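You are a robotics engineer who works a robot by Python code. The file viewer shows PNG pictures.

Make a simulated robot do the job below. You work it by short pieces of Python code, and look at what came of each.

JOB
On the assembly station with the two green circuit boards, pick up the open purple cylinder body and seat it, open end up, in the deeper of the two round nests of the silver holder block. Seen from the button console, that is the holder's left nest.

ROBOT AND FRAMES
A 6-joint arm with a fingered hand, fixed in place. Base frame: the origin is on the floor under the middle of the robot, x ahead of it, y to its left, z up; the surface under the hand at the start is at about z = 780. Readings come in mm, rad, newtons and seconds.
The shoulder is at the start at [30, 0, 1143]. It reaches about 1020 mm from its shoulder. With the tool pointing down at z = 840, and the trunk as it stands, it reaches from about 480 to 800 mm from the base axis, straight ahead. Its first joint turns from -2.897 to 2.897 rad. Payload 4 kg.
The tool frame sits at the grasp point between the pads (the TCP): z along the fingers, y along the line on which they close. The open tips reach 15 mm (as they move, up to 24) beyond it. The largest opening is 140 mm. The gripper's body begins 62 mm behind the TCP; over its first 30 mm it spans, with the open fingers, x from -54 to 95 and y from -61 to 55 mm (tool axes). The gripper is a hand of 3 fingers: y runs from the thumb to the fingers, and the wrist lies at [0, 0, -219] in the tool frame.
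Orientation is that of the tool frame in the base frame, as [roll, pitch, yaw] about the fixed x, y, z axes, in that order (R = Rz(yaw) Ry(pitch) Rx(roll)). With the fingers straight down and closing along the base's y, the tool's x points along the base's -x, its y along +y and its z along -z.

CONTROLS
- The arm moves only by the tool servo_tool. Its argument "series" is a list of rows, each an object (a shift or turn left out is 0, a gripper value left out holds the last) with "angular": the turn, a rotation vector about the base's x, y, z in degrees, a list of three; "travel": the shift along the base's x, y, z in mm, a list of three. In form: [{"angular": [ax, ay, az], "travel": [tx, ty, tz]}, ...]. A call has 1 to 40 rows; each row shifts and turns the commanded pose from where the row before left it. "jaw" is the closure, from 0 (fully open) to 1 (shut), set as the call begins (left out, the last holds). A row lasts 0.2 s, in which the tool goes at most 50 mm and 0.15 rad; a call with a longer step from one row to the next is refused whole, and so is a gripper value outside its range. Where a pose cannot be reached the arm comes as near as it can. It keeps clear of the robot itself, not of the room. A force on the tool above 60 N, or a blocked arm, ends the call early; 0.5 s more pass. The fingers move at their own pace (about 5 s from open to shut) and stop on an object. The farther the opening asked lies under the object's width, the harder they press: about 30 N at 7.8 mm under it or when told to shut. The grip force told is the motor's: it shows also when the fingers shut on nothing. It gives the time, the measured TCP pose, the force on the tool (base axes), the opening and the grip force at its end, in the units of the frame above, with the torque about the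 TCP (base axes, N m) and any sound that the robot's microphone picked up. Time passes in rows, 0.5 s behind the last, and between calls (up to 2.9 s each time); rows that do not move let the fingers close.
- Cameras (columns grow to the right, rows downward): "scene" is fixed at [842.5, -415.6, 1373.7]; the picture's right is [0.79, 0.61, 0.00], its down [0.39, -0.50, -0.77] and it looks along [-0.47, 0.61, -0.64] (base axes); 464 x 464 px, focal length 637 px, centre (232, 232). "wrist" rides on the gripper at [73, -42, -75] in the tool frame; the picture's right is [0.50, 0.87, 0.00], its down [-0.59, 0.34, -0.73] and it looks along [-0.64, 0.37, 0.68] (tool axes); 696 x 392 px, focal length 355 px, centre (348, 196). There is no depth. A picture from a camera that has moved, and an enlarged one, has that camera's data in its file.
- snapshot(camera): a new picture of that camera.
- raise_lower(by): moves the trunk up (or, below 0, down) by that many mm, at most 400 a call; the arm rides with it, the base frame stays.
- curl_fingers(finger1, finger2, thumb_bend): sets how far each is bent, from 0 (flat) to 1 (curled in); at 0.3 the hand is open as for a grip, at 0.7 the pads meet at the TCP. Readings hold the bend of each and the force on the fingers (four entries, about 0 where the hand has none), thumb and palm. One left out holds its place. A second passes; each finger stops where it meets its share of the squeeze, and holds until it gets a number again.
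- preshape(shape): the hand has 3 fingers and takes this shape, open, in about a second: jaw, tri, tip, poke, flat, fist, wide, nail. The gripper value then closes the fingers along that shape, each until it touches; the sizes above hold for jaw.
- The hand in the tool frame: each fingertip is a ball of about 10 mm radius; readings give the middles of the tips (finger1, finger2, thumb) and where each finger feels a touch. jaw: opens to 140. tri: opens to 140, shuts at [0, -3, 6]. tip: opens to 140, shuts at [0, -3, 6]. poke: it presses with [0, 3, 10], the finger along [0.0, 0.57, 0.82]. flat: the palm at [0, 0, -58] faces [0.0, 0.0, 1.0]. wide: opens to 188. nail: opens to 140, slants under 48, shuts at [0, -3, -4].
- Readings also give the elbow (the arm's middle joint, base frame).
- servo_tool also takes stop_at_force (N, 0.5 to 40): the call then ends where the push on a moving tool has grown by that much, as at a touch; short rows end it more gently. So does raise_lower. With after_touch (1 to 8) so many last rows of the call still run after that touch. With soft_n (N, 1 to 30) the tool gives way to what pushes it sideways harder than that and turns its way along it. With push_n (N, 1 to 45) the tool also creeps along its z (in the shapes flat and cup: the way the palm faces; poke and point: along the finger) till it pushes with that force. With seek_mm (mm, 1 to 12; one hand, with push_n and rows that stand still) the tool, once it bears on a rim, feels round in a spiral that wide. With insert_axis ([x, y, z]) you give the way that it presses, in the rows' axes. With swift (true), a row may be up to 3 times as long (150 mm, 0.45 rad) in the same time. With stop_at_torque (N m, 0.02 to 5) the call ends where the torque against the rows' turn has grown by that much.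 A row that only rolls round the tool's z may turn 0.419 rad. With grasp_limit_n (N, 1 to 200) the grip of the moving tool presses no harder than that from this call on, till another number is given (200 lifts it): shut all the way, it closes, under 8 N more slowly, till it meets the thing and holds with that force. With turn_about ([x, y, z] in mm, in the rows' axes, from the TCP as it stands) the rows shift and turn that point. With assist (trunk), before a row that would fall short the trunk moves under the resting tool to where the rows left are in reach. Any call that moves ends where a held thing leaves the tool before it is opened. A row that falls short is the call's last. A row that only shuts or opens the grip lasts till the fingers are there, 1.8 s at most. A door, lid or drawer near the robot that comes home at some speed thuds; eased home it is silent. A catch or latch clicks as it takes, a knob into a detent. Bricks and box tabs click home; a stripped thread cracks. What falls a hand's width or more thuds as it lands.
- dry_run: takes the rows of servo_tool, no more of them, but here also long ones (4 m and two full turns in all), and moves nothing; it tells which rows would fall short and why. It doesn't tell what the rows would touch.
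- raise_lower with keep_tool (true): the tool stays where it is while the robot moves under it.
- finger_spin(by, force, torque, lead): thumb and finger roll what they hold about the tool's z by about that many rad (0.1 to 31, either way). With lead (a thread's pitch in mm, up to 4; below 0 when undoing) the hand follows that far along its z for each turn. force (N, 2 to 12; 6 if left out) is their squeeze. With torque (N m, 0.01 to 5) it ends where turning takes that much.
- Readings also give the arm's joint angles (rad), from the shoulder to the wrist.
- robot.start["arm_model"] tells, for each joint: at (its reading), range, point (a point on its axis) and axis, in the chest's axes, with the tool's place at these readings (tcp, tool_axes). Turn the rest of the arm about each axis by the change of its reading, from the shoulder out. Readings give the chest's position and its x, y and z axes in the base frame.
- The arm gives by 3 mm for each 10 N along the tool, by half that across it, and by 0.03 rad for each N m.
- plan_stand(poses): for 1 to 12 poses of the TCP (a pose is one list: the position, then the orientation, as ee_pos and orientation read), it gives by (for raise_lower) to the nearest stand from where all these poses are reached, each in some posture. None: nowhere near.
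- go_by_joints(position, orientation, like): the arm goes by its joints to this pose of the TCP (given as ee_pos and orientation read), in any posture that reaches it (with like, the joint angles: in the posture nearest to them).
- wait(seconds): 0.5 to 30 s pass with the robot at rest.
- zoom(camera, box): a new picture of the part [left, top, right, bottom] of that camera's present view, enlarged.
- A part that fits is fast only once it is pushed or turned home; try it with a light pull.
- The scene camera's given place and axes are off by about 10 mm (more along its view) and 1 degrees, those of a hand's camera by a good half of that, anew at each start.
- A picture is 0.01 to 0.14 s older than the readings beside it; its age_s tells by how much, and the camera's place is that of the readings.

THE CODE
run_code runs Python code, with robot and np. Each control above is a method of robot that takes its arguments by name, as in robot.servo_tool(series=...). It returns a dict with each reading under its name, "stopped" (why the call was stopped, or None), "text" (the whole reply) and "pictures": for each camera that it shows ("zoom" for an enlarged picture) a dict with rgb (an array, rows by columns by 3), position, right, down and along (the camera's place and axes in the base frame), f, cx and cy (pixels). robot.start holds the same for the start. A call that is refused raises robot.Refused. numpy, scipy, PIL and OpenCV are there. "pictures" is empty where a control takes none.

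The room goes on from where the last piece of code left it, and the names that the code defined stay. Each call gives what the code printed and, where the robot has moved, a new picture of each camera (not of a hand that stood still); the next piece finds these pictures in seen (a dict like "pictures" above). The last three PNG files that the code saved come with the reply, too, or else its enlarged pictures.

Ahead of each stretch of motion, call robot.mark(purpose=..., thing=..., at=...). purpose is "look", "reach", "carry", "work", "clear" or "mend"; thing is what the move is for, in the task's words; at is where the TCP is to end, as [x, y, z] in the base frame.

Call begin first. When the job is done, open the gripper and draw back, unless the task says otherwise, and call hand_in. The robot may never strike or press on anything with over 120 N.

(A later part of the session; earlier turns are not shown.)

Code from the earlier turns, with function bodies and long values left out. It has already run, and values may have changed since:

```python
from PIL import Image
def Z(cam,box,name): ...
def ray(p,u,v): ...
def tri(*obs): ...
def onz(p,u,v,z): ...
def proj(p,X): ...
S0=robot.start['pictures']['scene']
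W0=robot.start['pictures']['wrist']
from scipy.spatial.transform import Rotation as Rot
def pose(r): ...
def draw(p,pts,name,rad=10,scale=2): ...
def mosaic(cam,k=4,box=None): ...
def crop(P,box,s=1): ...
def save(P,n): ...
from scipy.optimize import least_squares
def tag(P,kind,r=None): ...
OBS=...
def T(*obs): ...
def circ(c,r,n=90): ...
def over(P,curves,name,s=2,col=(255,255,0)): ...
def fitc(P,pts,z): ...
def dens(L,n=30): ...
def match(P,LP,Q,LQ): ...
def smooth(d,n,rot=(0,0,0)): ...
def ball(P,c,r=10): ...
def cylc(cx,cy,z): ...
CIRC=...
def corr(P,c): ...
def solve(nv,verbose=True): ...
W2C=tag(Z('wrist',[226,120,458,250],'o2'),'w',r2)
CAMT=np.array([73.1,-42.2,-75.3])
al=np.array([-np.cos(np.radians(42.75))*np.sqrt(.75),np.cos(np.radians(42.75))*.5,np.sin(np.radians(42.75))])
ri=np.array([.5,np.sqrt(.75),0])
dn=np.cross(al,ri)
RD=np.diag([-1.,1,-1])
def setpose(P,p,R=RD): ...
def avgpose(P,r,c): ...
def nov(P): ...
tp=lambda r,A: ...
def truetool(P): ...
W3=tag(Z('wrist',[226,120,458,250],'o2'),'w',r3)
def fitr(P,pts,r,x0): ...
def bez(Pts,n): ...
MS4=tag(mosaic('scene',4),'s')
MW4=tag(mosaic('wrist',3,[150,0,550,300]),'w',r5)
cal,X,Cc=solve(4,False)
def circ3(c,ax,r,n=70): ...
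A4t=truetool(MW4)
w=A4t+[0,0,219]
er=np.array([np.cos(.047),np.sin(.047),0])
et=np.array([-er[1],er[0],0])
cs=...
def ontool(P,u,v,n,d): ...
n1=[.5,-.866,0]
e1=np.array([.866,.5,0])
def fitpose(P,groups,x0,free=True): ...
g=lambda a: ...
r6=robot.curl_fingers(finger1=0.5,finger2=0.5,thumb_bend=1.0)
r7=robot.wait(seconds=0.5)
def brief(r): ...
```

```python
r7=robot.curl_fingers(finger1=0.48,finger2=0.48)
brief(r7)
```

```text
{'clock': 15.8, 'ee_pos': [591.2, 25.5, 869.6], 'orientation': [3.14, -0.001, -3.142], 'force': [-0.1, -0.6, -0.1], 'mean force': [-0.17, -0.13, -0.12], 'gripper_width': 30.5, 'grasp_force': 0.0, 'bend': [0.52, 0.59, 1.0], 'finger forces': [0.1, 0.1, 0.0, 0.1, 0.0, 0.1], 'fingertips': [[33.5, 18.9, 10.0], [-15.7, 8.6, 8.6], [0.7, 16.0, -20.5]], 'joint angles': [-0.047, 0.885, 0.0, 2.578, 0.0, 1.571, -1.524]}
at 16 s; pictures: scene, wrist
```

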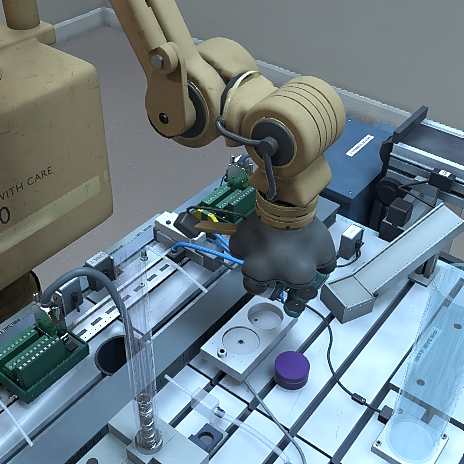

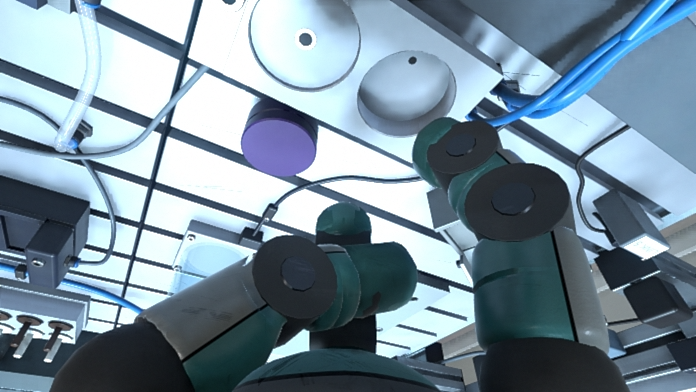

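```python
TZ=781.8
def sbox(P,c,h,R=np.eye(3)):
    q=np.abs((P-np.array(c))@R)-np.array(h);return np.linalg.norm(np.maximum(q,0),axis=1)+np.minimum(q.max(1),0)
def scap(P,a,b_,r):
    a=np.array(a,float);b_=np.array(b_,float);t=np.clip((P-a)@(b_-a)/((b_-a)@(b_-a)),0,1);return np.linalg.norm(P-a-t[:,None]*(b_-a),axis=1)-r
Rs=Rot.from_euler('z',64.5,degrees=True).as_matrix();Rr=Rs@Rot.from_euler('y',-29.5,degrees=True).as_matrix()
OB={'table':lambda P:P[:,2]-TZ,'holder':lambda P:sbox(P,[567,15.5,798],[29,58,16.4]),'hscrew':lambda P:scap(P,[563,-35,810],[563,-35,817],6),
'duct':lambda P:sbox(P,[505,0,798],[21,280,18]),'hose':lambda P:np.minimum(scap(P,[550,88,824],[500,88,832],9),scap(P,[500,88,832],[420,75,836],5)),
'sbox':lambda P:sbox(P,[623,151,797],[24,26,16],Rs),'ramp':lambda P:sbox(P,[659,232,842],[78,24,7],Rr),
'tube':lambda P:scap(P,[775.2,12.2,790],[775.2,12.2,1015],26.5),'tbase':lambda P:np.minimum(sbox(P,[775,12,788],[30,30,8]),sbox(P,[739,30,788],[7,8,7])),
'spring':lambda P:scap(P,[582,-173,800],[582,-173,1075],13),'link5':lambda P:sbox(P,[575,242,800],[10,15,20]),
'clip':lambda P:scap(P,[700,31,785],[735,30,785],3.5),'clear':lambda P:scap(P,[600,-90,795],[680,-85,808],6),'board':lambda P:sbox(P,[430,200,850],[50,70,90])}
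def handpts(rt=33,thumb=None):
    S=[]
    def chain(L):
        for a,b_ in zip(L[:-1],L[1:]): S.extend(np.linspace(a,b_,4))
    for s in (1,-1): chain([[s*.866*r,.5*r,z,q] for r,z,q in [(rt,10.5 if thumb is None else 5.3,11),(rt+9,-3,13),(.7*rt+31,-26,15),(44,-62,17)]])
    chain([[0,16,-20,11],[0,-20,-36,15],[0,-44,-62,17]] if thumb is None else [[0,-thumb,5.3,11],[0,-.7*thumb-31,-27,15],[0,-44,-62,17]])
    for z,r in [(-62,55),(-92,55),(-125,32),(-150,32),(-165,41)]: S.extend(np.c_[circ([0,0,z],r,36),np.zeros(36)])
    S.append([86,-50,-90,22]);return np.array(S)
def clearance(p,R,rt=33,thumb=None):
    H=handpts(rt,thumb);P=H[:,:3]@R.T+p;rad=H[:,3]
    w=p-219*R[:,2];er=np.r_[w[:2]-[30,0],0];er/=np.linalg.norm(er);et=np.cross([0,0,1],er);ax=np.cross(er,R[:,2]);ax/=np.linalg.norm(ax)
    Wp=np.vstack([circ3(w+s*d*ax,ax,r,24) for s in (1,-1) for d,r in [(42,30),(33,38),(10,38)]]+[circ3(w-50*er,er,42,24)]+[circ3(w-100*er+s*d*et,et,r,24) for s in (1,-1) for d,r in [(10,46),(35,46),(62,30)]]+[circ3(w-100*er+k*(np.array([0,0,.85])-.5*er)+s*62*et,et,30,24) for s in (1,-1) for k in (50,100)])
    P=np.vstack([P,Wp]);rad=np.r_[rad,np.zeros(len(Wp))]
    return {k:round(float((f(P)-rad).min()),1) for k,f in OB.items()}
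PV=np.array([0,16.5,10.8])
def tpose(c,yaw,lean):
    R=Rot.from_euler('z',yaw,degrees=True).as_matrix()@Rot.from_euler('x',-lean,degrees=True).as_matrix()@RD
    return np.array(c,float)-R@PV,R
def near(d,t=25): return {k:v for k,v in d.items() if v<t}
for c,yaw,lean,rt in [([629.3,9.1,797],-90,-14,42),([629.3,9.1,797],-80,-12,42),([629.3,9.1,797],75,-10,42),([629.3,9.1,797],70,-14,42),([668.7,-25,803],0,68,42),([668.7,-25,803],0,72,42),([668.7,-25,803],5,70,42),([668.7,-10,803],0,68,42),([668.7,-25,803],0,-15,42),([668.7,-25,803],0,-20,42),([668.7,-10,803],0,-20,42),([668.7,-20,798],0,62,42)]:
    print(c,yaw,lean,near(clearance(*tpose(c,yaw,lean),rt)))
```

```text
[629.3, 9.1, 797] -90 -14 {'table': 5.6, 'holder': 3.2, 'hose': 22.0}
[629.3, 9.1, 797] -80 -12 {'table': 5.4, 'holder': 4.4, 'hscrew': 22.6, 'hose': 23.6}
[629.3, 9.1, 797] 75 -10 {'table': 5.3, 'holder': 2.1}
[629.3, 9.1, 797] 70 -14 {'table': 5.6, 'holder': 0.1, 'tube': 13.7}
[668.7, -25, 803] 0 68 {'table': 5.0, 'holder': 5.4, 'ramp': 20.4, 'tube': 12.7, 'tbase': 1.2, 'clip': 6.5, 'board': 23.2}
[668.7, -25, 803] 0 72 {'table': 3.9, 'holder': 5.4, 'sbox': 23.4, 'ramp': 3.3, 'tube': 12.7, 'tbase': -0.1, 'clip': 4.2, 'board': 14.6}
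[668.7, -25, 803] 5 70 {'table': 4.5, 'holder': 2.2, 'ramp': 14.3, 'tube': 16.7, 'tbase': 1.9, 'clip': 2.8, 'board': 4.2}
[668.7, -10, 803] 0 68 {'table': 5.0, 'holder': 5.4, 'sbox': 21.9, 'ramp': 12.4, 'tube': 15.3, 'tbase': -0.7, 'clip': 0.6, 'board': 22.9}
[668.7, -25, 803] 0 -15 {'table': 11.7, 'holder': 14.8, 'tube': 22.2, 'spring': 10.2, 'clear': 13.7}
[668.7, -25, 803] 0 -20 {'table': 12.0, 'holder': 15.0, 'tube': 24.1, 'spring': -6.1, 'clear': 8.7}
[668.7, -10, 803] 0 -20 {'table': 12.0, 'holder': 15.0, 'tube': 17.0, 'spring': 6.9, 'clear': 14.7}
[668.7, -20, 798] 0 62 {'table': 1.4, 'holder': 5.4, 'tube': 13.1, 'tbase': -1.0, 'clip': 3.0}
at 16 s; pictures: none, as the robot has not moved
```

```python
cur_p=np.array([590.5,25.8,870.]);cur_R=RD.copy()
def state():
    z=cur_R[:,2];x=-cur_R[:,0];yaw=np.degrees(np.arctan2(x[1],x[0]));zz=Rot.from_euler('z',-yaw,degrees=True).apply(z)
    return np.r_[cur_p+cur_R@PV,yaw,np.degrees(np.arctan2(-zz[1],-zz[2]))]
from math import comb
def plan(ctrl,n,rt=42,thumb=None,ease=1.0,show=True):
    K=np.array([state()]+[np.array(c,float) for c in ctrl]);m=len(K)-1
    t=np.linspace(0,1,n+1);s=ease*(3*t**2-2*t**3)+(1-ease)*t
    Q=sum(comb(m,i)*((1-s)**(m-i)*s**i)[:,None]*K[i] for i in range(m+1))
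    ps=[tpose(q[:3],q[3],q[4]) for q in Q];ps[0]=(cur_p,cur_R)
    rows=[{'travel':(b_[0]-a[0]).tolist(),'angular':np.degrees(Rot.from_matrix(b_[1]@a[1].T).as_rotvec()).tolist()} for a,b_ in zip(ps[:-1],ps[1:])]
    cl=[clearance(*p,rt,thumb) for p in ps];mn={k:min(c[k] for c in cl) for k in OB}
    if show: print('clear',near(mn),'max turn',round(max(np.linalg.norm(r['angular']) for r in rows),1),'max step',round(max(np.linalg.norm(r['travel']) for r in rows),1))
    return rows,ps[-1],min(mn.values()),Q
def go(pl,**kw):
    global cur_p,cur_R
    r=robot.servo_tool(series=pl[0],**kw)
    if r['stopped']: cur_p,cur_R=pose(r)
    else: cur_p,cur_R=pl[1]
    brief(r);print('aim',cur_p.round(1),'ang err',np.degrees(Rot.from_matrix(pose(r)[1]@cur_R.T).as_rotvec()).round(2));return r
pl=plan([[625,12,860,-60,-8],[629.3,9.1,828,-85,-13]],16,ease=0.7)
assert pl[2]>5
d=robot.dry_run(series=pl[0]);print(d['text'])
assert 'every row is in reach' in d['text']
robot.mark(purpose='mend',thing='purple cylinder body',at=pl[1][0].tolist())
r8=go(pl)
```

```text
clear {'holder': 24.6} max turn 7.8 max step 4.0
every row is in reach
fingertips at the last pose, as now bent (base frame): [[628.0, 43.0, 830.0], [623.0, -7.0, 829.0], [621.0, 9.0, 860.0]]
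{'clock': 19.5, 'ee_pos': [611.6, 8.6, 835.0], 'orientation': [2.914, 0.005, 1.66], 'force': [0.3, 0.2, -0.8], 'gripper_width': 35.8, 'grasp_force': 0.0, 'bend': [0.48, 0.56, 1.0], 'finger forces': [0.1, 0.1, 0.0, 0.0, 0.1, 0.0], 'fingertips': [[43.6, 24.3, 5.9], [-21.9, 13.3, 10.9], [-0.4, 15.7, -19.9]], 'joint angles': [-0.01, 0.946, 0.0, 2.723, 0.012, 1.344, -0.08]}
aim [610.9   7.5 834.8] ang err [-0.28 -0.07  0.11]
at 20 s; pictures: scene, wrist
```

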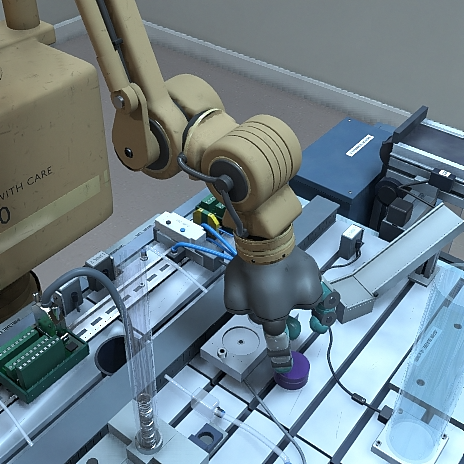

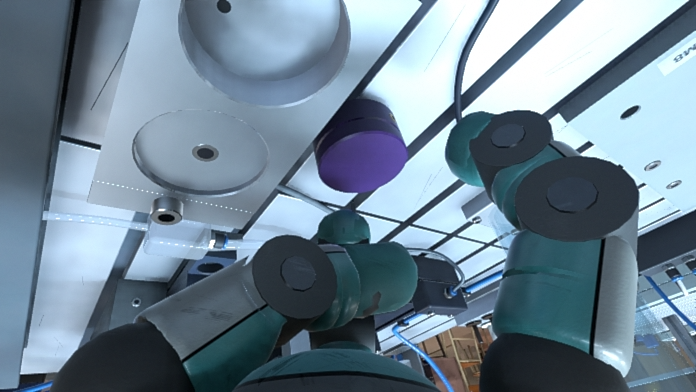

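```python
r9=robot.curl_fingers(finger1=0.51,finger2=0.51);brief(r9)
MW5=tag(mosaic('wrist',3,[50,0,696,260]),'w',r9)
def best(P,r):
    p,R=pose(r);Rc=np.stack([P['right'],P['down'],P['along']],1)@np.stack([ri,dn,al],1).T
    Rm=Rot.from_matrix([R,Rc]).mean().as_matrix()
    pm=(p+P['position']-Rm@CAMT+cur_p)/3
    print('pose',p,(P['position']-Rm@CAMT).round(1),cur_p.round(1));setpose(P,pm,Rm);P['tR']=Rm;return pm,Rm
A5,R5=best(MW5,r9)
f=Cc['flip']
over(MW5,[np.array(list(X.values())),circ(f[:3],f[3]),circ(Cc['nest'][:3],Cc['nest'][3])],'o1',1,(255,0,0))
```

```text
{'clock': 20.8, 'ee_pos': [611.5, 8.3, 835.4], 'orientation': [2.916, 0.006, 1.66], 'force': [0.7, -1.0, 0.4], 'mean force': [0.16, -0.23, -0.11], 'gripper_width': 31.9, 'grasp_force': 0.1, 'bend': [0.51, 0.49, 1.0], 'finger forces': [0.1, 0.1, 0.1, 0.0, 0.0, 0.0], 'fingertips': [[37.8, 22.0, 5.4], [-31.7, 19.2, 13.8], [-0.4, 15.7, -19.9]], 'joint angles': [-0.009, 0.948, 0.0, 2.724, 0.012, 1.344, -0.082]}
pose [611.5   8.3 835.4] [609.7   8.5 834.5] [610.9   7.5 834.8]
at 21 s; pictures: scene, wrist, o1.png
```

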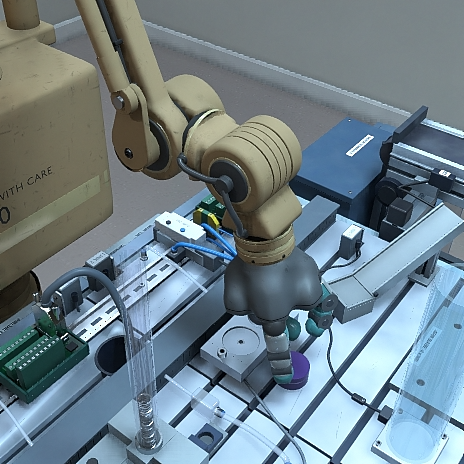

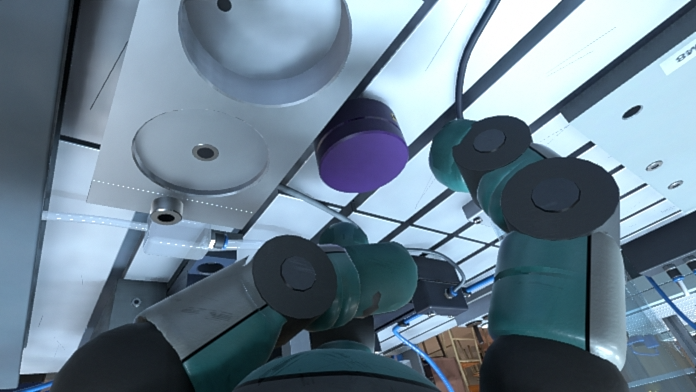

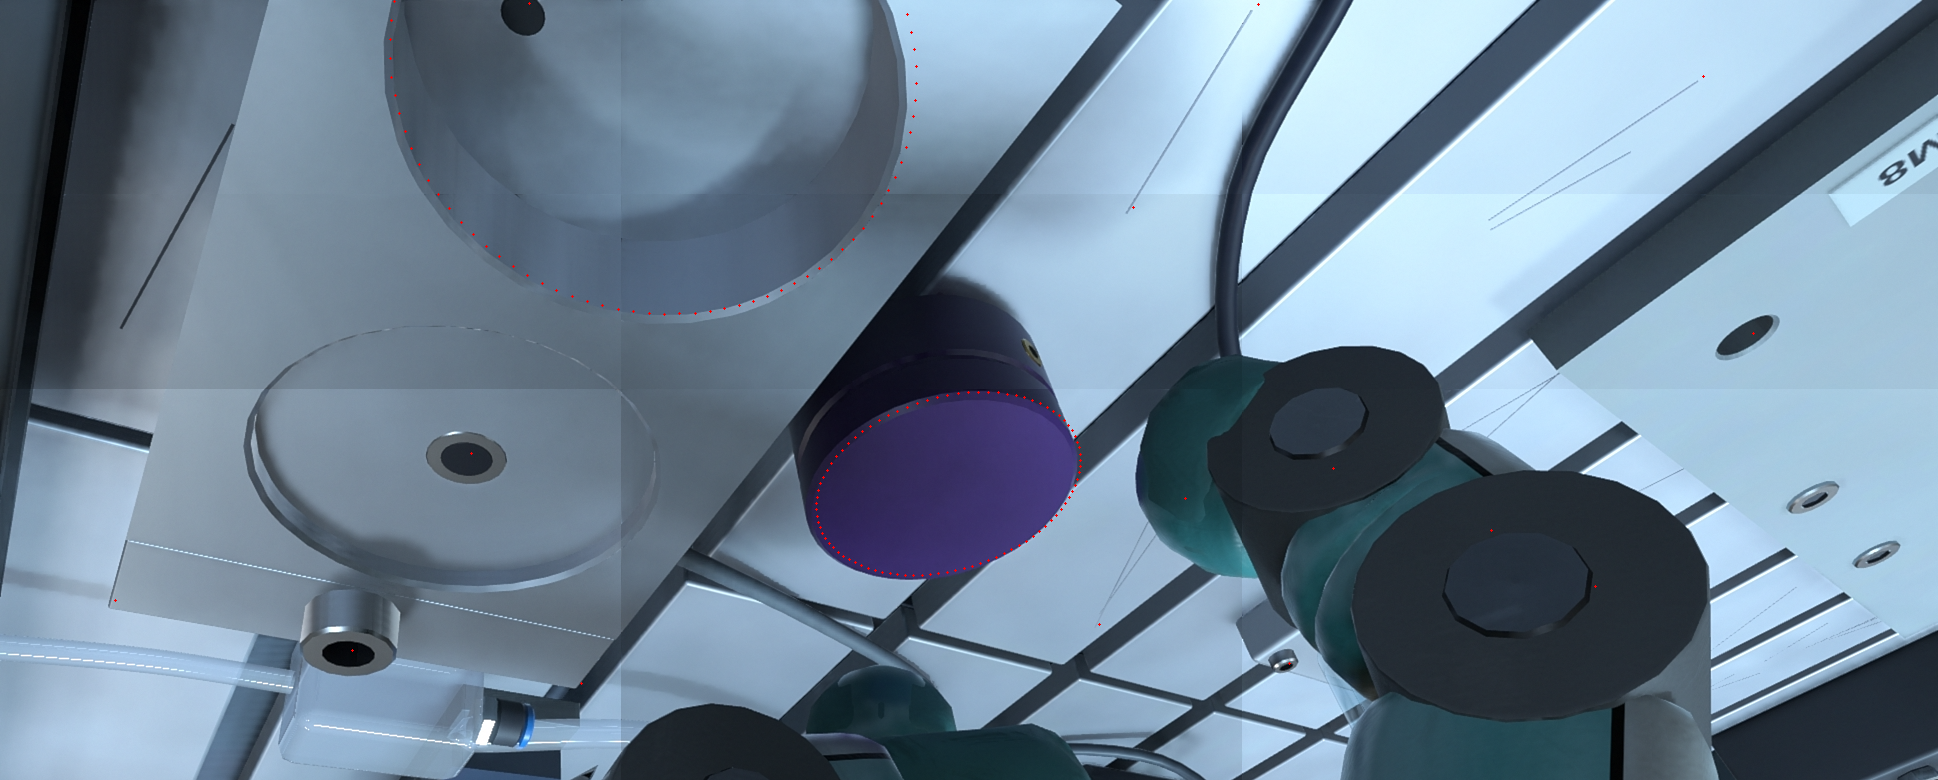

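```python
MW5['view']=4
for n,uv in dict(nh=(523,15),sh=(466.5,458),hs=(348.5,653),c3=(109,606),c2=(580,687),t4=(1127,213),t5=(1252,11),t3=(1697,82),a1=(1747,337.5)).items(): OBS[n].append((MW5,*uv))
CIRC['nest'][1].append((MW5,[(384,50),(907,100),(670,323),(470,249),(830,262)]))
CIRC['flip'][1].append((MW5,[(815,513),(1076,460),(975,400),(915,579)]))
cal,X,Cc=solve(5,False);print(truetool(MW5),cur_p)
r10=robot.wait(seconds=1.0);brief(r10)
```

```text
[[  5.96  -9.66   8.9   -0.24   1.27  -0.78]
 [  1.1   -3.84 -13.32  -0.1    0.34  -0.12]
 [ -0.16   0.02   0.37  -0.    -0.03   0.04]
 [  0.05  -0.32   0.08   0.05   0.01  -0.  ]
 [ -0.34   0.13  -0.06   0.02   0.04  -0.02]
 [  0.26  -0.06  -0.71  -0.03  -0.03  -0.04]
 [  0.17  -0.15  -0.01   0.     0.02   0.02]] [2.8  1.85 1.82 0.14 0.24 0.13 0.48 0.47 0.58 0.11 0.15 0.16] 41.16807012201264
{'bore': array([657.28, -19.91, 806.81,  11.74]), 'nest': array([566.66,  44.06, 814.74,  21.69]), 'flip': array([629.03,   8.76, 806.83,  19.15])} [0.37 0.35 0.59 0.08 0.4  0.41 0.57 0.08 0.36 0.34 0.58 0.11]
[610.77306231   8.29011867 834.8208936 ] [610.86384566   7.4870455  834.8115043 ]
{'clock': 21.8, 'ee_pos': [611.5, 8.2, 835.4], 'orientation': [2.916, 0.006, 1.66], 'force': [-0.6, -0.1, -0.7], 'mean force': [0.1, -0.14, 0.07], 'gripper_width': 31.9, 'grasp_force': 0.0, 'bend': [0.51, 0.46, 1.0], 'finger forces': [0.0, 0.0, 0.0, 0.0, 0.0, 0.0], 'fingertips': [[37.8, 22.0, 5.4], [-39.5, 22.9, 13.9], [-0.4, 15.7, -19.9]], 'joint angles': [-0.009, 0.948, 0.0, 2.724, 0.012, 1.344, -0.082]}
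at 22 s; pictures: scene, wrist
```

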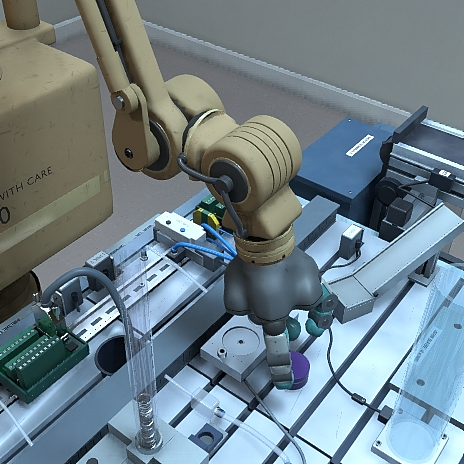

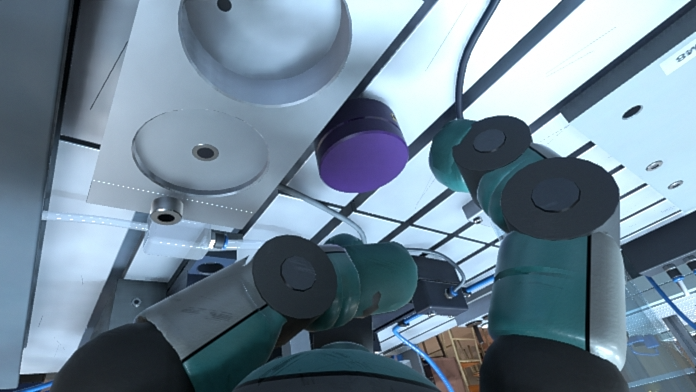

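```python
r10=robot.curl_fingers(finger2=0.51);brief(r10)
```

```text
{'clock': 23.1, 'ee_pos': [611.5, 8.3, 835.4], 'orientation': [2.916, 0.006, 1.66], 'force': [0.4, 0.3, 0.1], 'mean force': [0.11, 0.11, -0.42], 'gripper_width': 31.9, 'grasp_force': 0.0, 'bend': [0.51, 0.41, 1.0], 'finger forces': [0.1, 0.1, 0.0, 0.1, 0.1, 0.1], 'fingertips': [[37.8, 22.0, 5.4], [-50.1, 28.7, 11.8], [-0.4, 15.7, -19.9]], 'joint angles': [-0.009, 0.948, 0.0, 2.724, 0.012, 1.344, -0.082]}
at 23 s; pictures: scene, wrist
```

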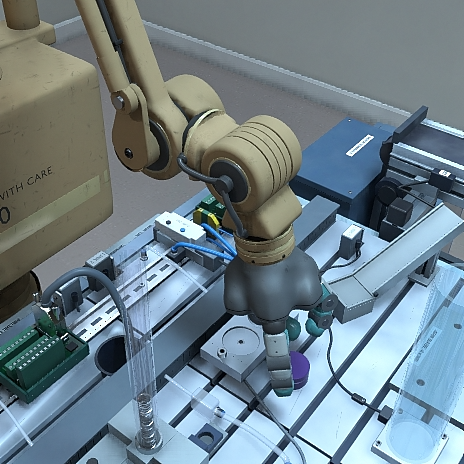

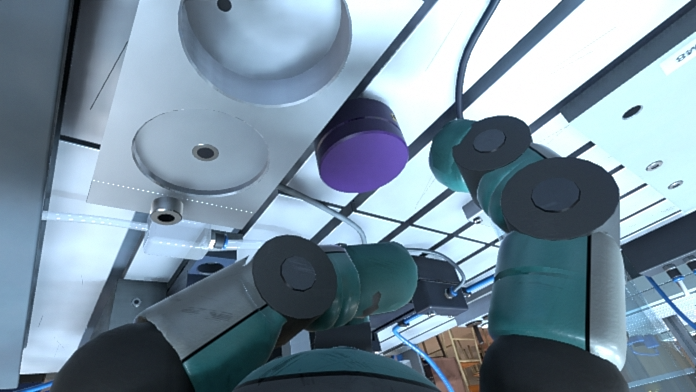

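```python
for i in range(3):
    r10=robot.wait(seconds=0.8);print(r10['clock'],r10['bend'],r10['fingertips'],r10['finger forces'])
    if abs(r10['bend'][1]-0.51)<0.012: break
```

```text
23.9 [0.51, 0.41, 1.0] [[37.8, 22.0, 5.4], [-50.6, 29.1, 9.6], [-0.4, 15.7, -19.9]] [0.1, 0.0, 0.0, 0.0, 0.1, 0.0]
24.7 [0.51, 0.42, 1.0] [[37.8, 22.0, 5.4], [-49.7, 28.3, 11.1], [-0.4, 15.7, -19.9]] [0.0, 0.0, 0.0, 0.0, 0.0, 0.1]
25.5 [0.51, 0.42, 1.0] [[37.8, 22.0, 5.4], [-49.7, 28.3, 11.1], [-0.4, 15.7, -19.9]] [0.0, 0.0, 0.1, 0.0, 0.0, 0.0]
at 26 s; pictures: scene, wrist
```

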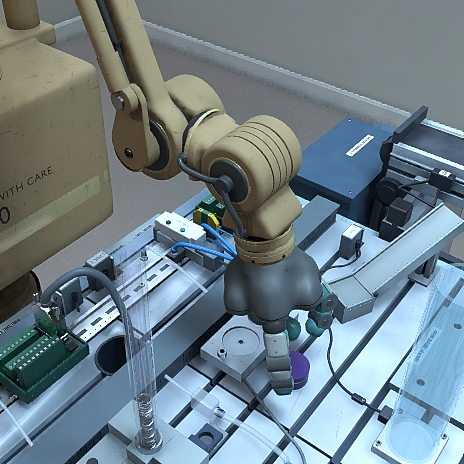

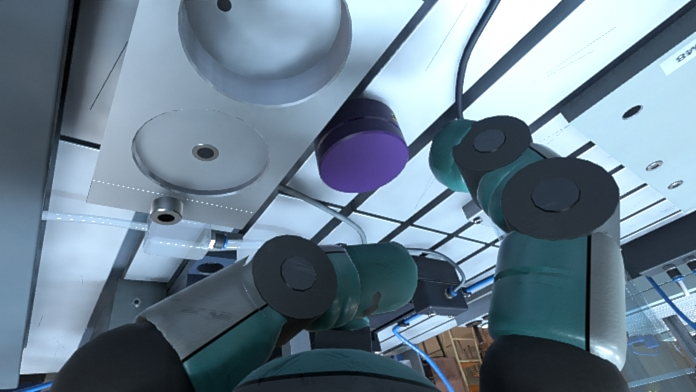

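```python
r10=robot.curl_fingers(finger2=0.515);brief(r10)
```

```text
{'clock': 26.4, 'ee_pos': [611.5, 8.3, 835.4], 'orientation': [2.916, 0.006, 1.66], 'force': [-0.2, 0.1, 0.8], 'mean force': [0.1, -0.17, 0.1], 'gripper_width': 31.9, 'grasp_force': 0.1, 'bend': [0.51, 0.42, 1.0], 'finger forces': [0.0, 0.1, 0.0, 0.1, 0.0, 0.0], 'fingertips': [[37.8, 22.0, 5.4], [-49.7, 28.3, 11.1], [-0.4, 15.7, -19.9]], 'joint angles': [-0.009, 0.948, 0.0, 2.724, 0.012, 1.344, -0.082]}
at 26 s; pictures: scene, wrist
```

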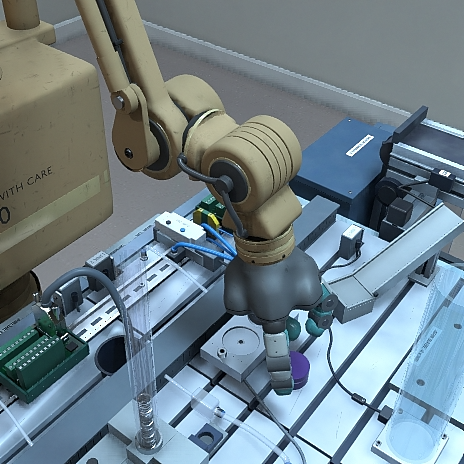

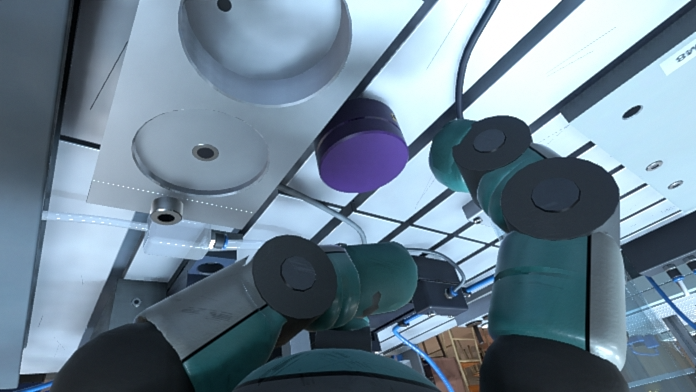

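```python
PV=np.array([0,16.5,5.4])
def handpts(rt=33,thumb=None):
    S=[]
    def chain(L):
        for a,b_ in zip(L[:-1],L[1:]): S.extend(np.linspace(a,b_,4))
    for s in (1,-1): chain([[s*.866*r,.5*r,z,q] for r,z,q in [(rt,5.4,11),(rt+9.5,-4.6,12.5),(.7*rt+31,-26,14),(44,-62,17)]])
    chain([[0,16,-20,11],[0,-20,-36,14],[0,-44,-62,17]] if thumb is None else [[0,-thumb,5.3,11],[0,-.7*thumb-31,-27,14],[0,-44,-62,17]])
    for z,r in [(-62,55),(-92,55),(-125,32),(-150,32),(-165,41)]: S.extend(np.c_[circ([0,0,z],r,36),np.zeros(36)])
    S.append([86,-50,-90,22]);return np.array(S)
pl=plan([state()+[0,0,18,0,0]],3);pl[0].extend([{}]*4)
robot.mark(purpose='mend',thing='purple cylinder body',at=pl[1][0].tolist())
r11=go(pl,jaw=0.555,grasp_limit_n=8)
```

```text
clear {} max turn 0.0 max step 8.7
{'clock': 27.9, 'ee_pos': [611.5, 7.8, 851.9], 'orientation': [2.916, 0.006, 1.66], 'force': [0.0, 0.2, -0.1], 'mean force': [0.13, -0.14, -0.24], 'gripper_width': 62.1, 'grasp_force': 0.1, 'bend': [0.52, 0.52, 0.52], 'finger forces': [0.0, 0.0, 0.0, 0.0, 0.0, 0.0], 'fingertips': [[36.1, 21.7, 5.5], [-35.7, 20.9, 6.6], [0.4, -40.3, 4.7]], 'joint angles': [-0.01, 0.901, 0.0, 2.69, 0.012, 1.344, -0.082]}
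aim [610.9   7.5 852.8] ang err [-0.35  0.04  0.11]
at 28 s; pictures: scene, wrist
```

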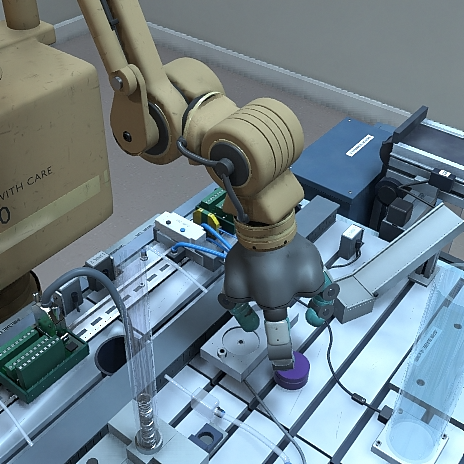

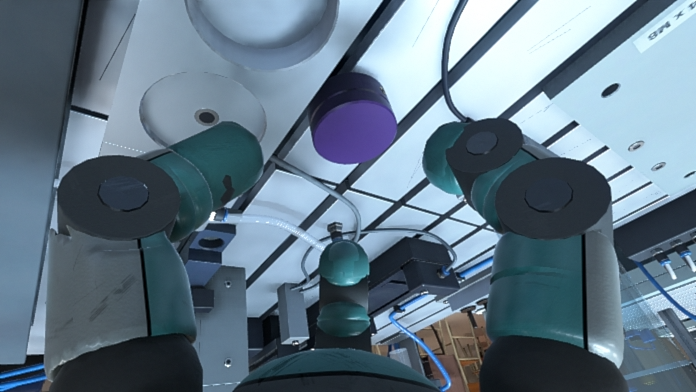

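```python
TZ=782.0
r12=robot.curl_fingers(thumb_bend=1.0);brief(r12)
for lean in (-9,-11,-13): print(lean,near(clearance(*tpose([629.2,8.8,797],-85,lean),42)))
pl=plan([[629.2,8.3,825,-85,-12],[629.2,8.3,797,-85,-12]],8)
if r12['bend'][2]>0.85 and abs(r12['bend'][0]-.52)<.015 and abs(r12['bend'][1]-.52)<.015 and pl[2]>0:
    robot.mark(purpose='mend',thing='purple cylinder body',at=pl[1][0].tolist())
    r13=go(pl,stop_at_force=5)
```

```text
{'clock': 29.2, 'ee_pos': [611.5, 7.8, 851.9], 'orientation': [2.916, 0.006, 1.66], 'force': [-0.1, 0.6, 0.0], 'mean force': [-0.14, 0.13, -0.11], 'gripper_width': 48.4, 'grasp_force': 0.2, 'bend': [0.52, 0.52, 0.66], 'finger forces': [0.1, 0.0, 0.1, 0.0, 0.0, 0.0], 'fingertips': [[36.1, 21.7, 5.5], [-35.7, 20.9, 6.6], [0.7, -31.0, 10.3]], 'joint angles': [-0.01, 0.901, 0.0, 2.69, 0.012, 1.344, -0.082]}
-9 {'table': 4.7, 'holder': 1.8, 'hose': 23.8}
-11 {'table': 4.9, 'holder': 0.5, 'hose': 20.5}
-13 {'table': 5.0, 'holder': -0.7, 'hscrew': 23.9, 'hose': 17.1}
clear {'table': 4.9, 'holder': -0.1, 'hscrew': 24.1, 'hose': 18.8} max turn 0.2 max step 10.0
at 29 s; pictures: scene, wrist
```

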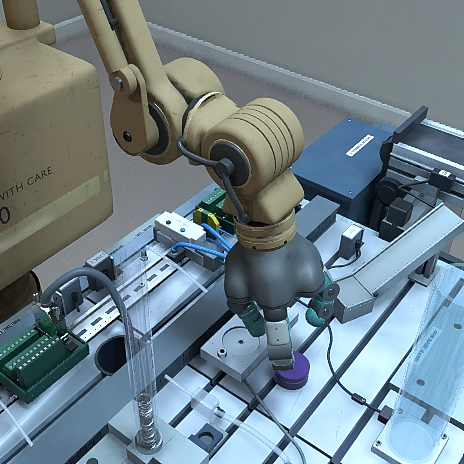

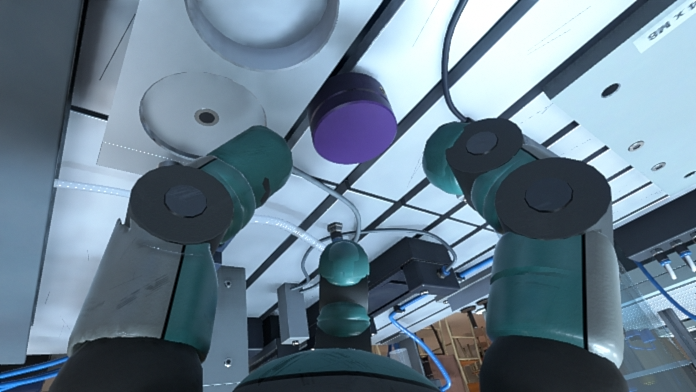

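```python
print([ontool(W0,u,v,[1,0,0],12).round(1) for u,v in [(297,274),(290,236),(252,270)]])
print([ontool(W0,u,v,[1,0,0],0).round(1) for u,v in [(380,242),(417,275)]])
r12=robot.wait(seconds=1.0);brief(r12)
```

```text
[array([ 12. , -19.4, -36.8]), array([ 12. , -22.4, -26.5]), array([ 12. , -30.4, -38.9])]
[array([ 0. , 15.4, -7.6]), array([  0. ,  30.6, -16.5])]
{'clock': 30.2, 'ee_pos': [611.5, 7.8, 851.9], 'orientation': [2.916, 0.006, 1.66], 'force': [0.4, -0.5, -0.1], 'mean force': [-0.2, -0.09, -0.28], 'gripper_width': 35.4, 'grasp_force': 0.0, 'bend': [0.52, 0.52, 0.68], 'finger forces': [0.1, 0.0, 0.0, 0.0, 0.1, 0.0], 'fingertips': [[36.1, 21.7, 5.5], [-35.7, 20.9, 6.6], [0.1, -13.8, 6.6]], 'joint angles': [-0.01, 0.901, 0.0, 2.69, 0.012, 1.344, -0.082]}
at 30 s; pictures: scene, wrist
```

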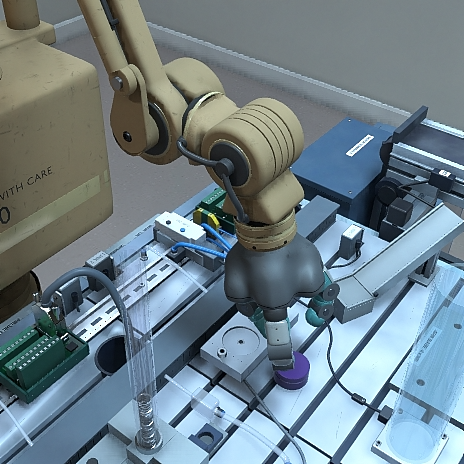

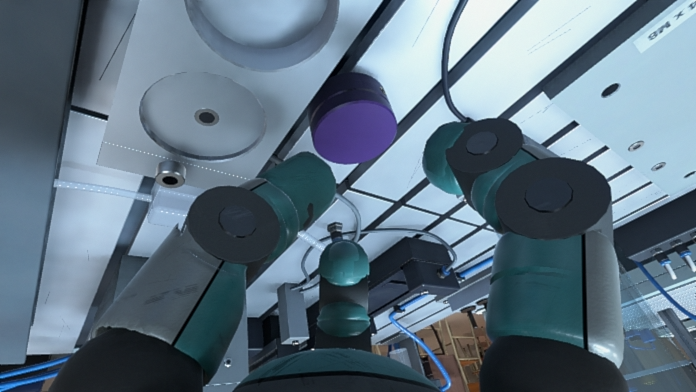

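```python
for i in range(4):
    r12=robot.wait(seconds=0.8);print(r12['clock'],r12['bend'],r12['fingertips'])
    if r12['bend'][2]>0.97: break
```

```text
31.0 [0.52, 0.52, 0.99] [[36.1, 21.7, 5.5], [-35.7, 20.9, 6.6], [-0.2, 3.9, -6.6]]
at 31 s; pictures: scene, wrist
```

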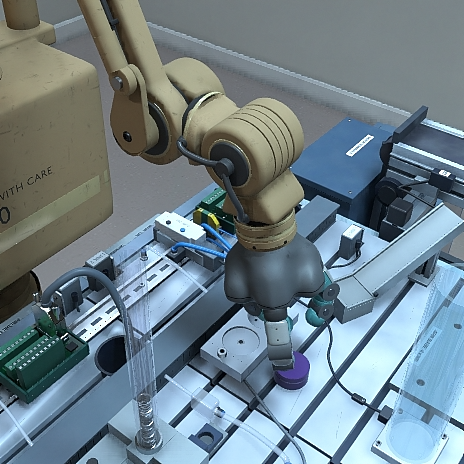

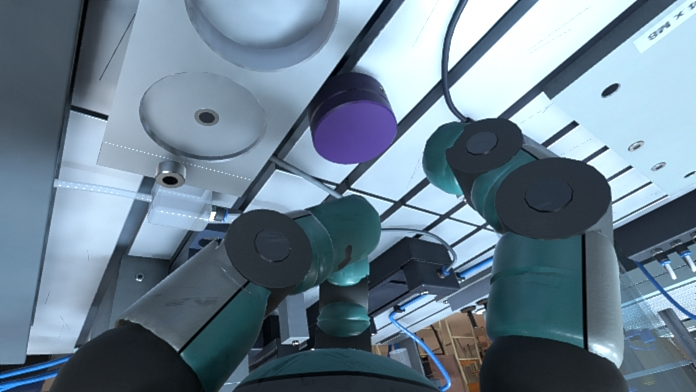

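```python
pl=plan([[629.2,8.3,825,-85,-11],[629.2,8.3,797.6,-85,-11]],10,ease=0.4)
robot.mark(purpose='mend',thing='purple cylinder body',at=pl[1][0].tolist())
r13=go(pl,stop_at_force=4)
def tipsb(r):
    p,R=pose(r);return np.array(r['fingertips'])@R.T+p
print(tipsb(r13).round(1))
W6=tag(Z('wrist',[250,110,530,268],'o1'),'w',r13);best(W6,r13)
def cyl3(c,ax):
    # c: middle of closed face, ax: toward the open end
    c=np.array(c,float);ax=np.array(ax,float)/np.linalg.norm(ax)
    return [circ3(c,ax,19.2),circ3(c+19.4*ax,ax,20),circ3(c+24.6*ax,ax,15),circ3(c+24.7*ax,ax,11.7)]
over(W6,cyl3(Cc['flip'][:3],[0,0,-1]),'o1',1.5,(255,0,0))
s6=tag(Z('scene',[230,300,350,420],'o2'),'s')
```

```text
clear {'table': 5.5, 'holder': 1.1, 'hose': 21.1} max turn 0.3 max step 6.4
{'clock': 33.6, 'ee_pos': [611.9, 7.6, 800.7], 'orientation': [2.947, 0.007, 1.661], 'force': [0.5, -1.5, 0.1], 'gripper_width': 29.8, 'grasp_force': 0.0, 'bend': [0.52, 0.52, 0.98], 'finger forces': [0.0, 0.0, 0.1, 0.0, 0.1, 0.1], 'fingertips': [[36.1, 21.7, 5.5], [-35.7, 20.9, 6.6], [-0.1, 17.2, -19.7]], 'joint angles': [-0.007, 1.042, 0.0, 2.761, 0.01, 1.377, -0.084]}
aim [612.    6.8 799.8] ang err [-0.39 -0.18  0.17]
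[[630.9  45.6 799.2]
 [636.8 -26.  798.5]
 [624.9   8.8 823.4]]
pose [611.9   7.6 800.7] [610.4   6.9 799.7] [612.    6.8 799.8]
at 34 s; pictures: scene, wrist, o1.png, o2.png
```

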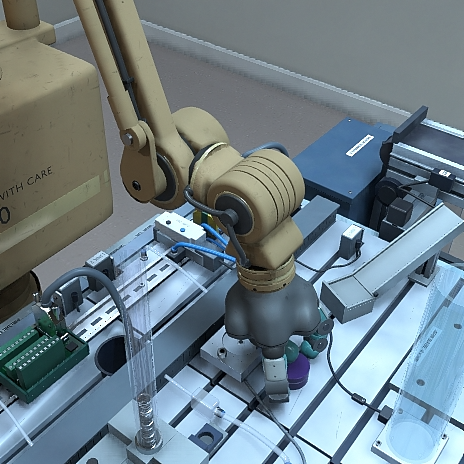

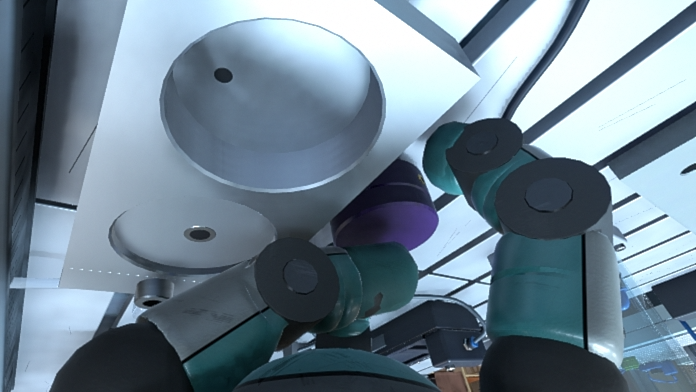

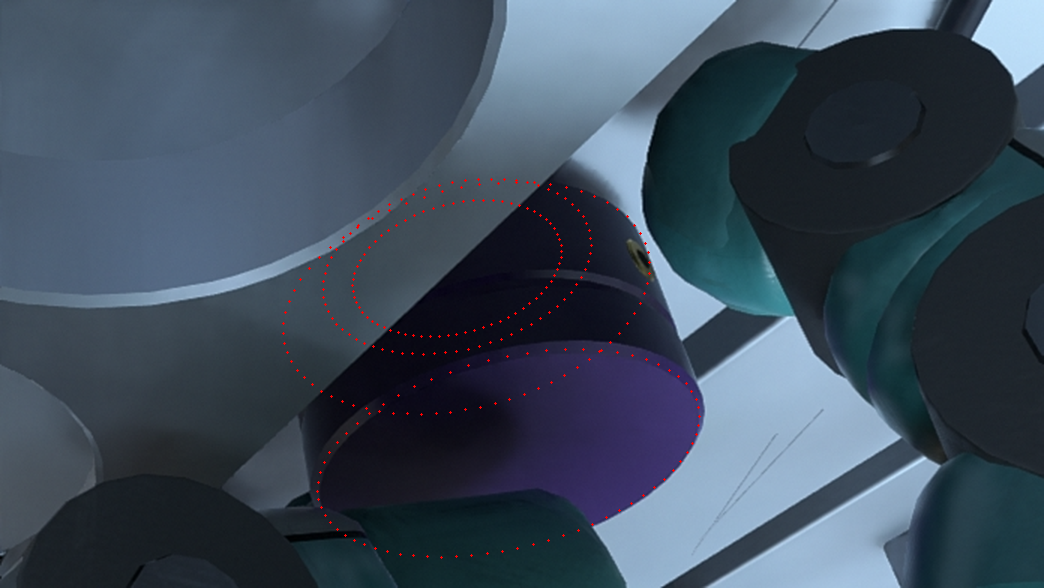

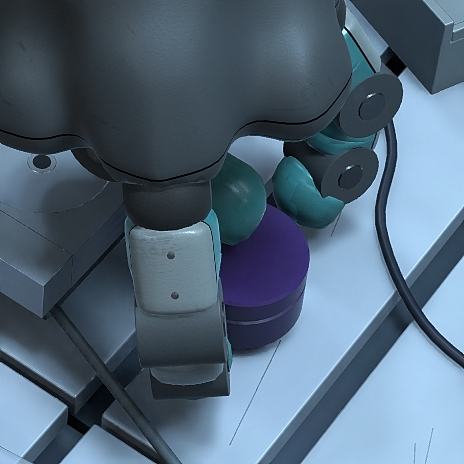

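```python
r14=robot.curl_fingers(finger1=0.59,finger2=0.59);brief(r14)
if min(r14['finger forces'][:2])<2:
    r14=robot.wait(seconds=0.8);brief(r14)
print(tipsb(r14).round(1))
W7=tag(Z('wrist',[250,110,530,268],'o1'),'w',r14);best(W7,r14)
over(W7,cyl3(Cc['flip'][:3],[0,0,-1]),'o1',1.5,(255,0,0))
s6=tag(Z('scene',[230,300,350,420],'o2'),'s')
```

```text
{'clock': 34.8, 'ee_pos': [611.9, 7.6, 800.8], 'orientation': [2.948, 0.004, 1.662], 'force': [-0.3, 0.3, 0.7], 'mean force': [-0.07, -0.05, -0.08], 'gripper_width': 25.1, 'grasp_force': 1.0, 'bend': [0.56, 0.56, 0.98], 'finger forces': [0.9, 0.8, 0.1, 0.0, 0.0, 0.0], 'fingertips': [[29.3, 17.0, 6.2], [-29.2, 17.1, 6.5], [-0.1, 17.2, -19.7]], 'touch': [[19.8, 17.5, 6.9], [-19.5, 15.8, 6.0], None], 'joint angles': [-0.007, 1.042, 0.0, 2.761, 0.01, 1.377, -0.084]}
{'clock': 35.6, 'ee_pos': [611.9, 7.5, 800.7], 'orientation': [2.948, 0.004, 1.662], 'force': [-0.1, 0.7, 0.1], 'mean force': [0.09, -0.15, 0.06], 'gripper_width': 23.8, 'grasp_force': 4.5, 'bend': [0.57, 0.57, 0.98], 'finger forces': [4.0, 3.9, 0.0, 0.0, 0.0, 0.0], 'fingertips': [[28.1, 15.8, 5.8], [-27.9, 16.1, 7.1], [-0.1, 17.2, -19.7]], 'touch': [[20.3, 17.2, 6.3], [-19.9, 15.0, 5.2], None], 'joint angles': [-0.007, 1.042, 0.0, 2.761, 0.01, 1.377, -0.084]}
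[[625.9  37.  797.9]
 [631.5 -18.7 796.9]
 [624.9   8.7 823.3]]
pose [611.9   7.5 800.7] [610.4   6.9 799.7] [612.    6.8 799.8]
at 36 s; pictures: scene, wrist, o1.png, o2.png
```

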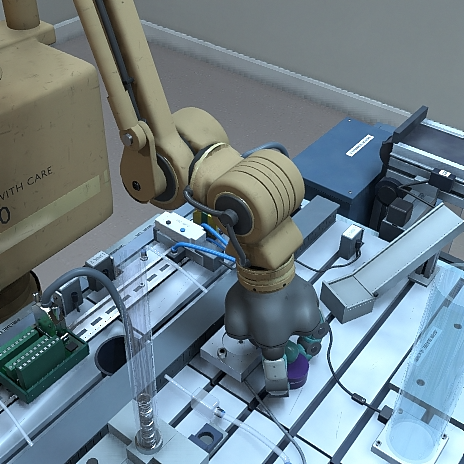

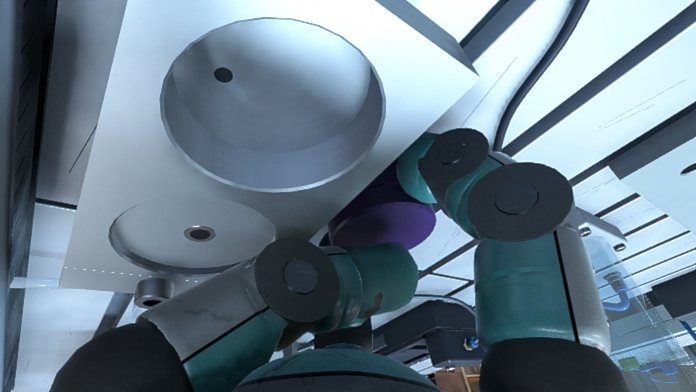

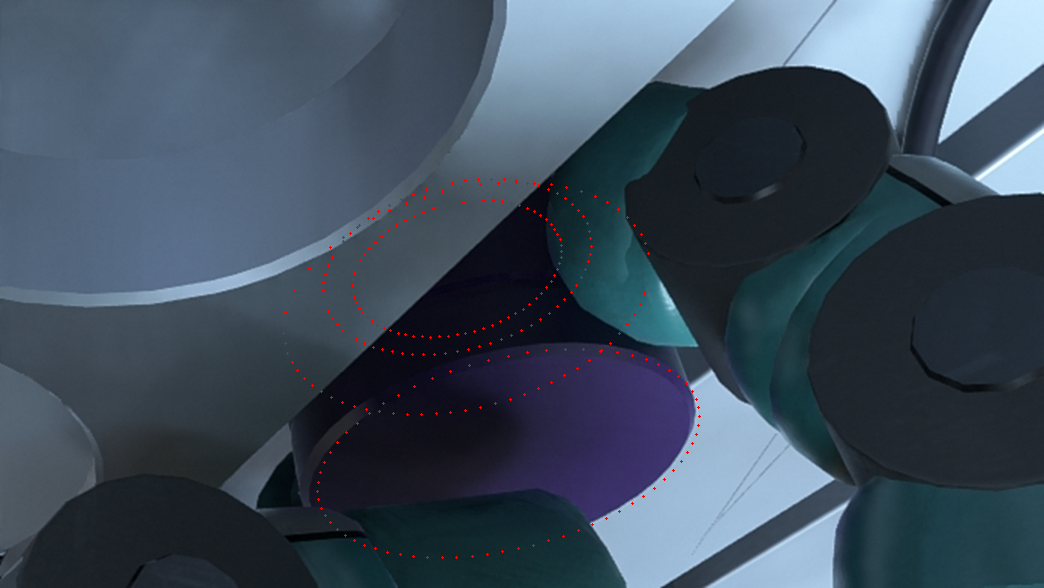

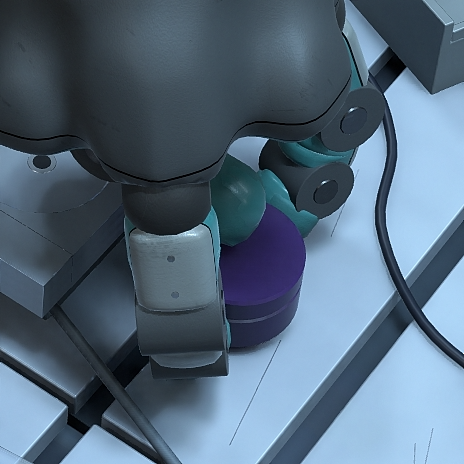

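```python
PV=np.array([0,16.0,6.2])
pl=plan([[630,8,820,-85,-11],[668,0,815,-60,-4],[668,-20,812,0,8]],16,rt=33,ease=0.7)
assert pl[2]>0
d=robot.dry_run(series=pl[0]);assert 'every row is in reach' in d['text']
robot.mark(purpose='mend',thing='purple cylinder body',at=pl[1][0].tolist())
r15=go(pl)
def fit5(P,groups,c0,ax0):
    # groups: list of (picture,(r,h),points)
    ax0=np.array(ax0,float);a=np.cross(ax0,[.9,.3,.2]);a/=np.linalg.norm(a);b_=np.cross(ax0,a)
    def ax(x): v=ax0+x[3]*a+x[4]*b_;return v/np.linalg.norm(v)
    def res(x):
        out=[]
        for P,(r,h),pts in groups:
            C=proj(corr(P,cal),circ3(x[:3]+h*ax(x),ax(x),r,720));sc_=np.linalg.norm(x[:3]-P['position'])/P['f']
            for q in pts:
                i=np.argmin(np.linalg.norm(C[:-1]-q,axis=1));t=C[i+1]-C[i];t/=np.linalg.norm(t);e=np.array(q)-C[i];out.append((t[0]*e[1]-t[1]*e[0])*sc_)
        return np.r_[out,(x[:3]-c0)*0.02,x[3:]*0.2]
    s=least_squares(res,np.r_[c0,0,0],diff_step=None,x_scale=[1,1,1,.05,.05]);return s.x[:3],ax(s.x),np.round(s.fun,2)
# cylinder in the tool frame, as gripped
ct=W7['tR'].T@(Cc['flip'][:3]+[-0.9,0,0]-W7['tp']);at=W7['tR'].T@np.array([0,0,-1.]);print(ct,at)
def look(r,sbox_=None):
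    Wp=tag(Z('wrist',[250,110,530,268],'o1'),'w',r);p,R=best(Wp,r)
    cs=cyl3(p+R@ct,R@at);over(Wp,cs,'o1',1.5,(255,0,0))
    u,v=proj(corr(S0,cal),p+R@PV);u=int(u);v=int(min(v,414))
    Sp=tag(Z('scene',[u-50,v-50,u+50,v+50],'o2'),'s');over(Sp,cs,'o2',2);return Wp,Sp
W8,S8=look(r15)
```

```text
clear {'table': 4.6, 'holder': 1.1, 'hose': 21.1, 'tube': 22.0} max turn 9.9 max step 7.7
Traceback (most recent call last):
  File "code39", line 7, in <module>
    r15=go(pl)
  File "code27", line 18, in go
    r=robot.servo_tool(series=pl[0],**kw)
Refused: row 10 steps farther than a row can; nothing moved
at 36 s; pictures: scene, wrist
```

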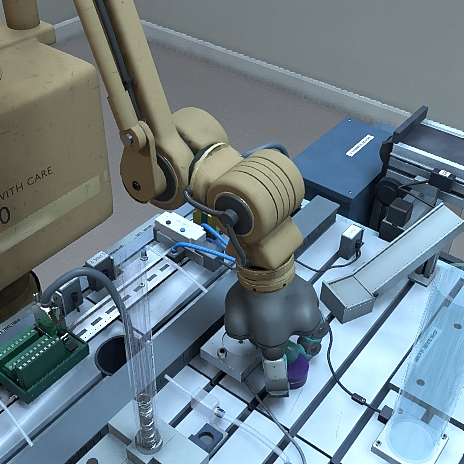

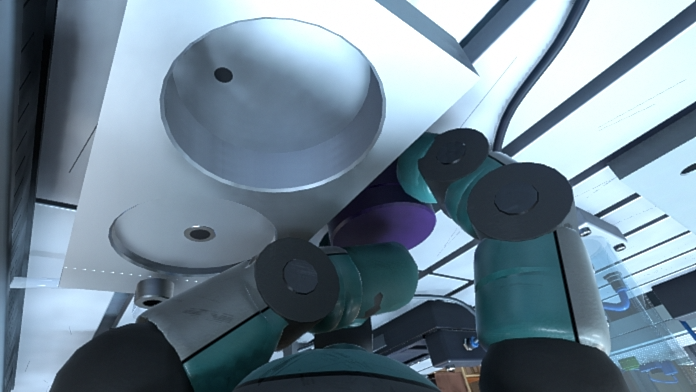

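```python
def fit5(groups,c0,ax0):
    ax0=np.array(ax0,float);a=np.cross(ax0,[.9,.3,.2]);a/=np.linalg.norm(a);b_=np.cross(ax0,a)
    def ax(x): v=ax0+x[3]*a+x[4]*b_;return v/np.linalg.norm(v)
    def res(x):
        out=[]
        for P,(r,h),pts in groups:
            C=proj(corr(P,cal),circ3(x[:3]+h*ax(x),ax(x),r,720));sc_=np.linalg.norm(x[:3]-P['position'])/P['f']
            for q in pts:
                i=np.argmin(np.linalg.norm(C[:-1]-q,axis=1));t=C[i+1]-C[i];t/=np.linalg.norm(t);e=np.array(q)-C[i];out.append((t[0]*e[1]-t[1]*e[0])*sc_)
        return np.r_[out,(x[:3]-c0)*0.02,x[3:]*0.2]
    s=least_squares(res,np.r_[c0,0,0],x_scale=[1,1,1,.05,.05]);return s.x[:3],ax(s.x),np.round(s.fun,2)
ct=W7['tR'].T@(Cc['flip'][:3]+[-0.9,0,0]-W7['tp']);at=W7['tR'].T@np.array([0,0,-1.]);print(ct,at)
def look(r):
    Wp=tag(Z('wrist',[250,110,530,268],'o1'),'w',r);p,R=best(Wp,r)
    cs=cyl3(p+R@ct,R@at);over(Wp,cs,'o1',1.5,(255,0,0))
    u,v=proj(corr(S0,cal),p+R@PV);u=int(u);v=int(min(v,414))
    Sp=tag(Z('scene',[u-50,v-50,u+50,v+50],'o2'),'s');over(Sp,cs,'o2',2);return Wp,Sp
pl=plan([[630,8,820,-85,-11],[668,0,815,-50,-4],[668,-20,812,0,8]],19,rt=33,ease=0.7)
assert pl[2]>0
robot.mark(purpose='mend',thing='purple cylinder body',at=pl[1][0].tolist())
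r15=go(pl)
W8,S8=look(r15)
```

```text
[ 0.12414638 17.74607243 -3.42949351] [ 0.00491944 -0.19244507  0.98129542]
clear {'table': 4.6, 'holder': 1.1, 'hose': 21.1, 'tube': 22.0} max turn 8.0 max step 6.5
{'clock': 39.6, 'ee_pos': [667.9, -33.0, 820.6], 'orientation': [-2.999, 0.003, 3.14], 'force': [-1.6, 0.4, -0.6], 'gripper_width': 23.8, 'grasp_force': 3.9, 'bend': [0.57, 0.57, 0.98], 'finger forces': [3.9, 3.9, 0.0, 0.0, 0.1, 0.0], 'fingertips': [[28.1, 15.8, 5.8], [-27.9, 16.1, 7.1], [-0.1, 17.2, -19.7]], 'touch': [[19.9, 17.0, 6.6], [-20.2, 14.7, 6.5], None], 'joint angles': [0.005, 1.124, 0.0, 2.47, -0.143, 1.567, -1.573]}
aim [668.  -35.  820.4] ang err [-0.17 -0.17 -0.09]
pose [667.9 -33.  820.6] [668.7 -33.9 820. ] [668.  -35.  820.4]
at 40 s; pictures: scene, wrist, o1.png, o2.png
```

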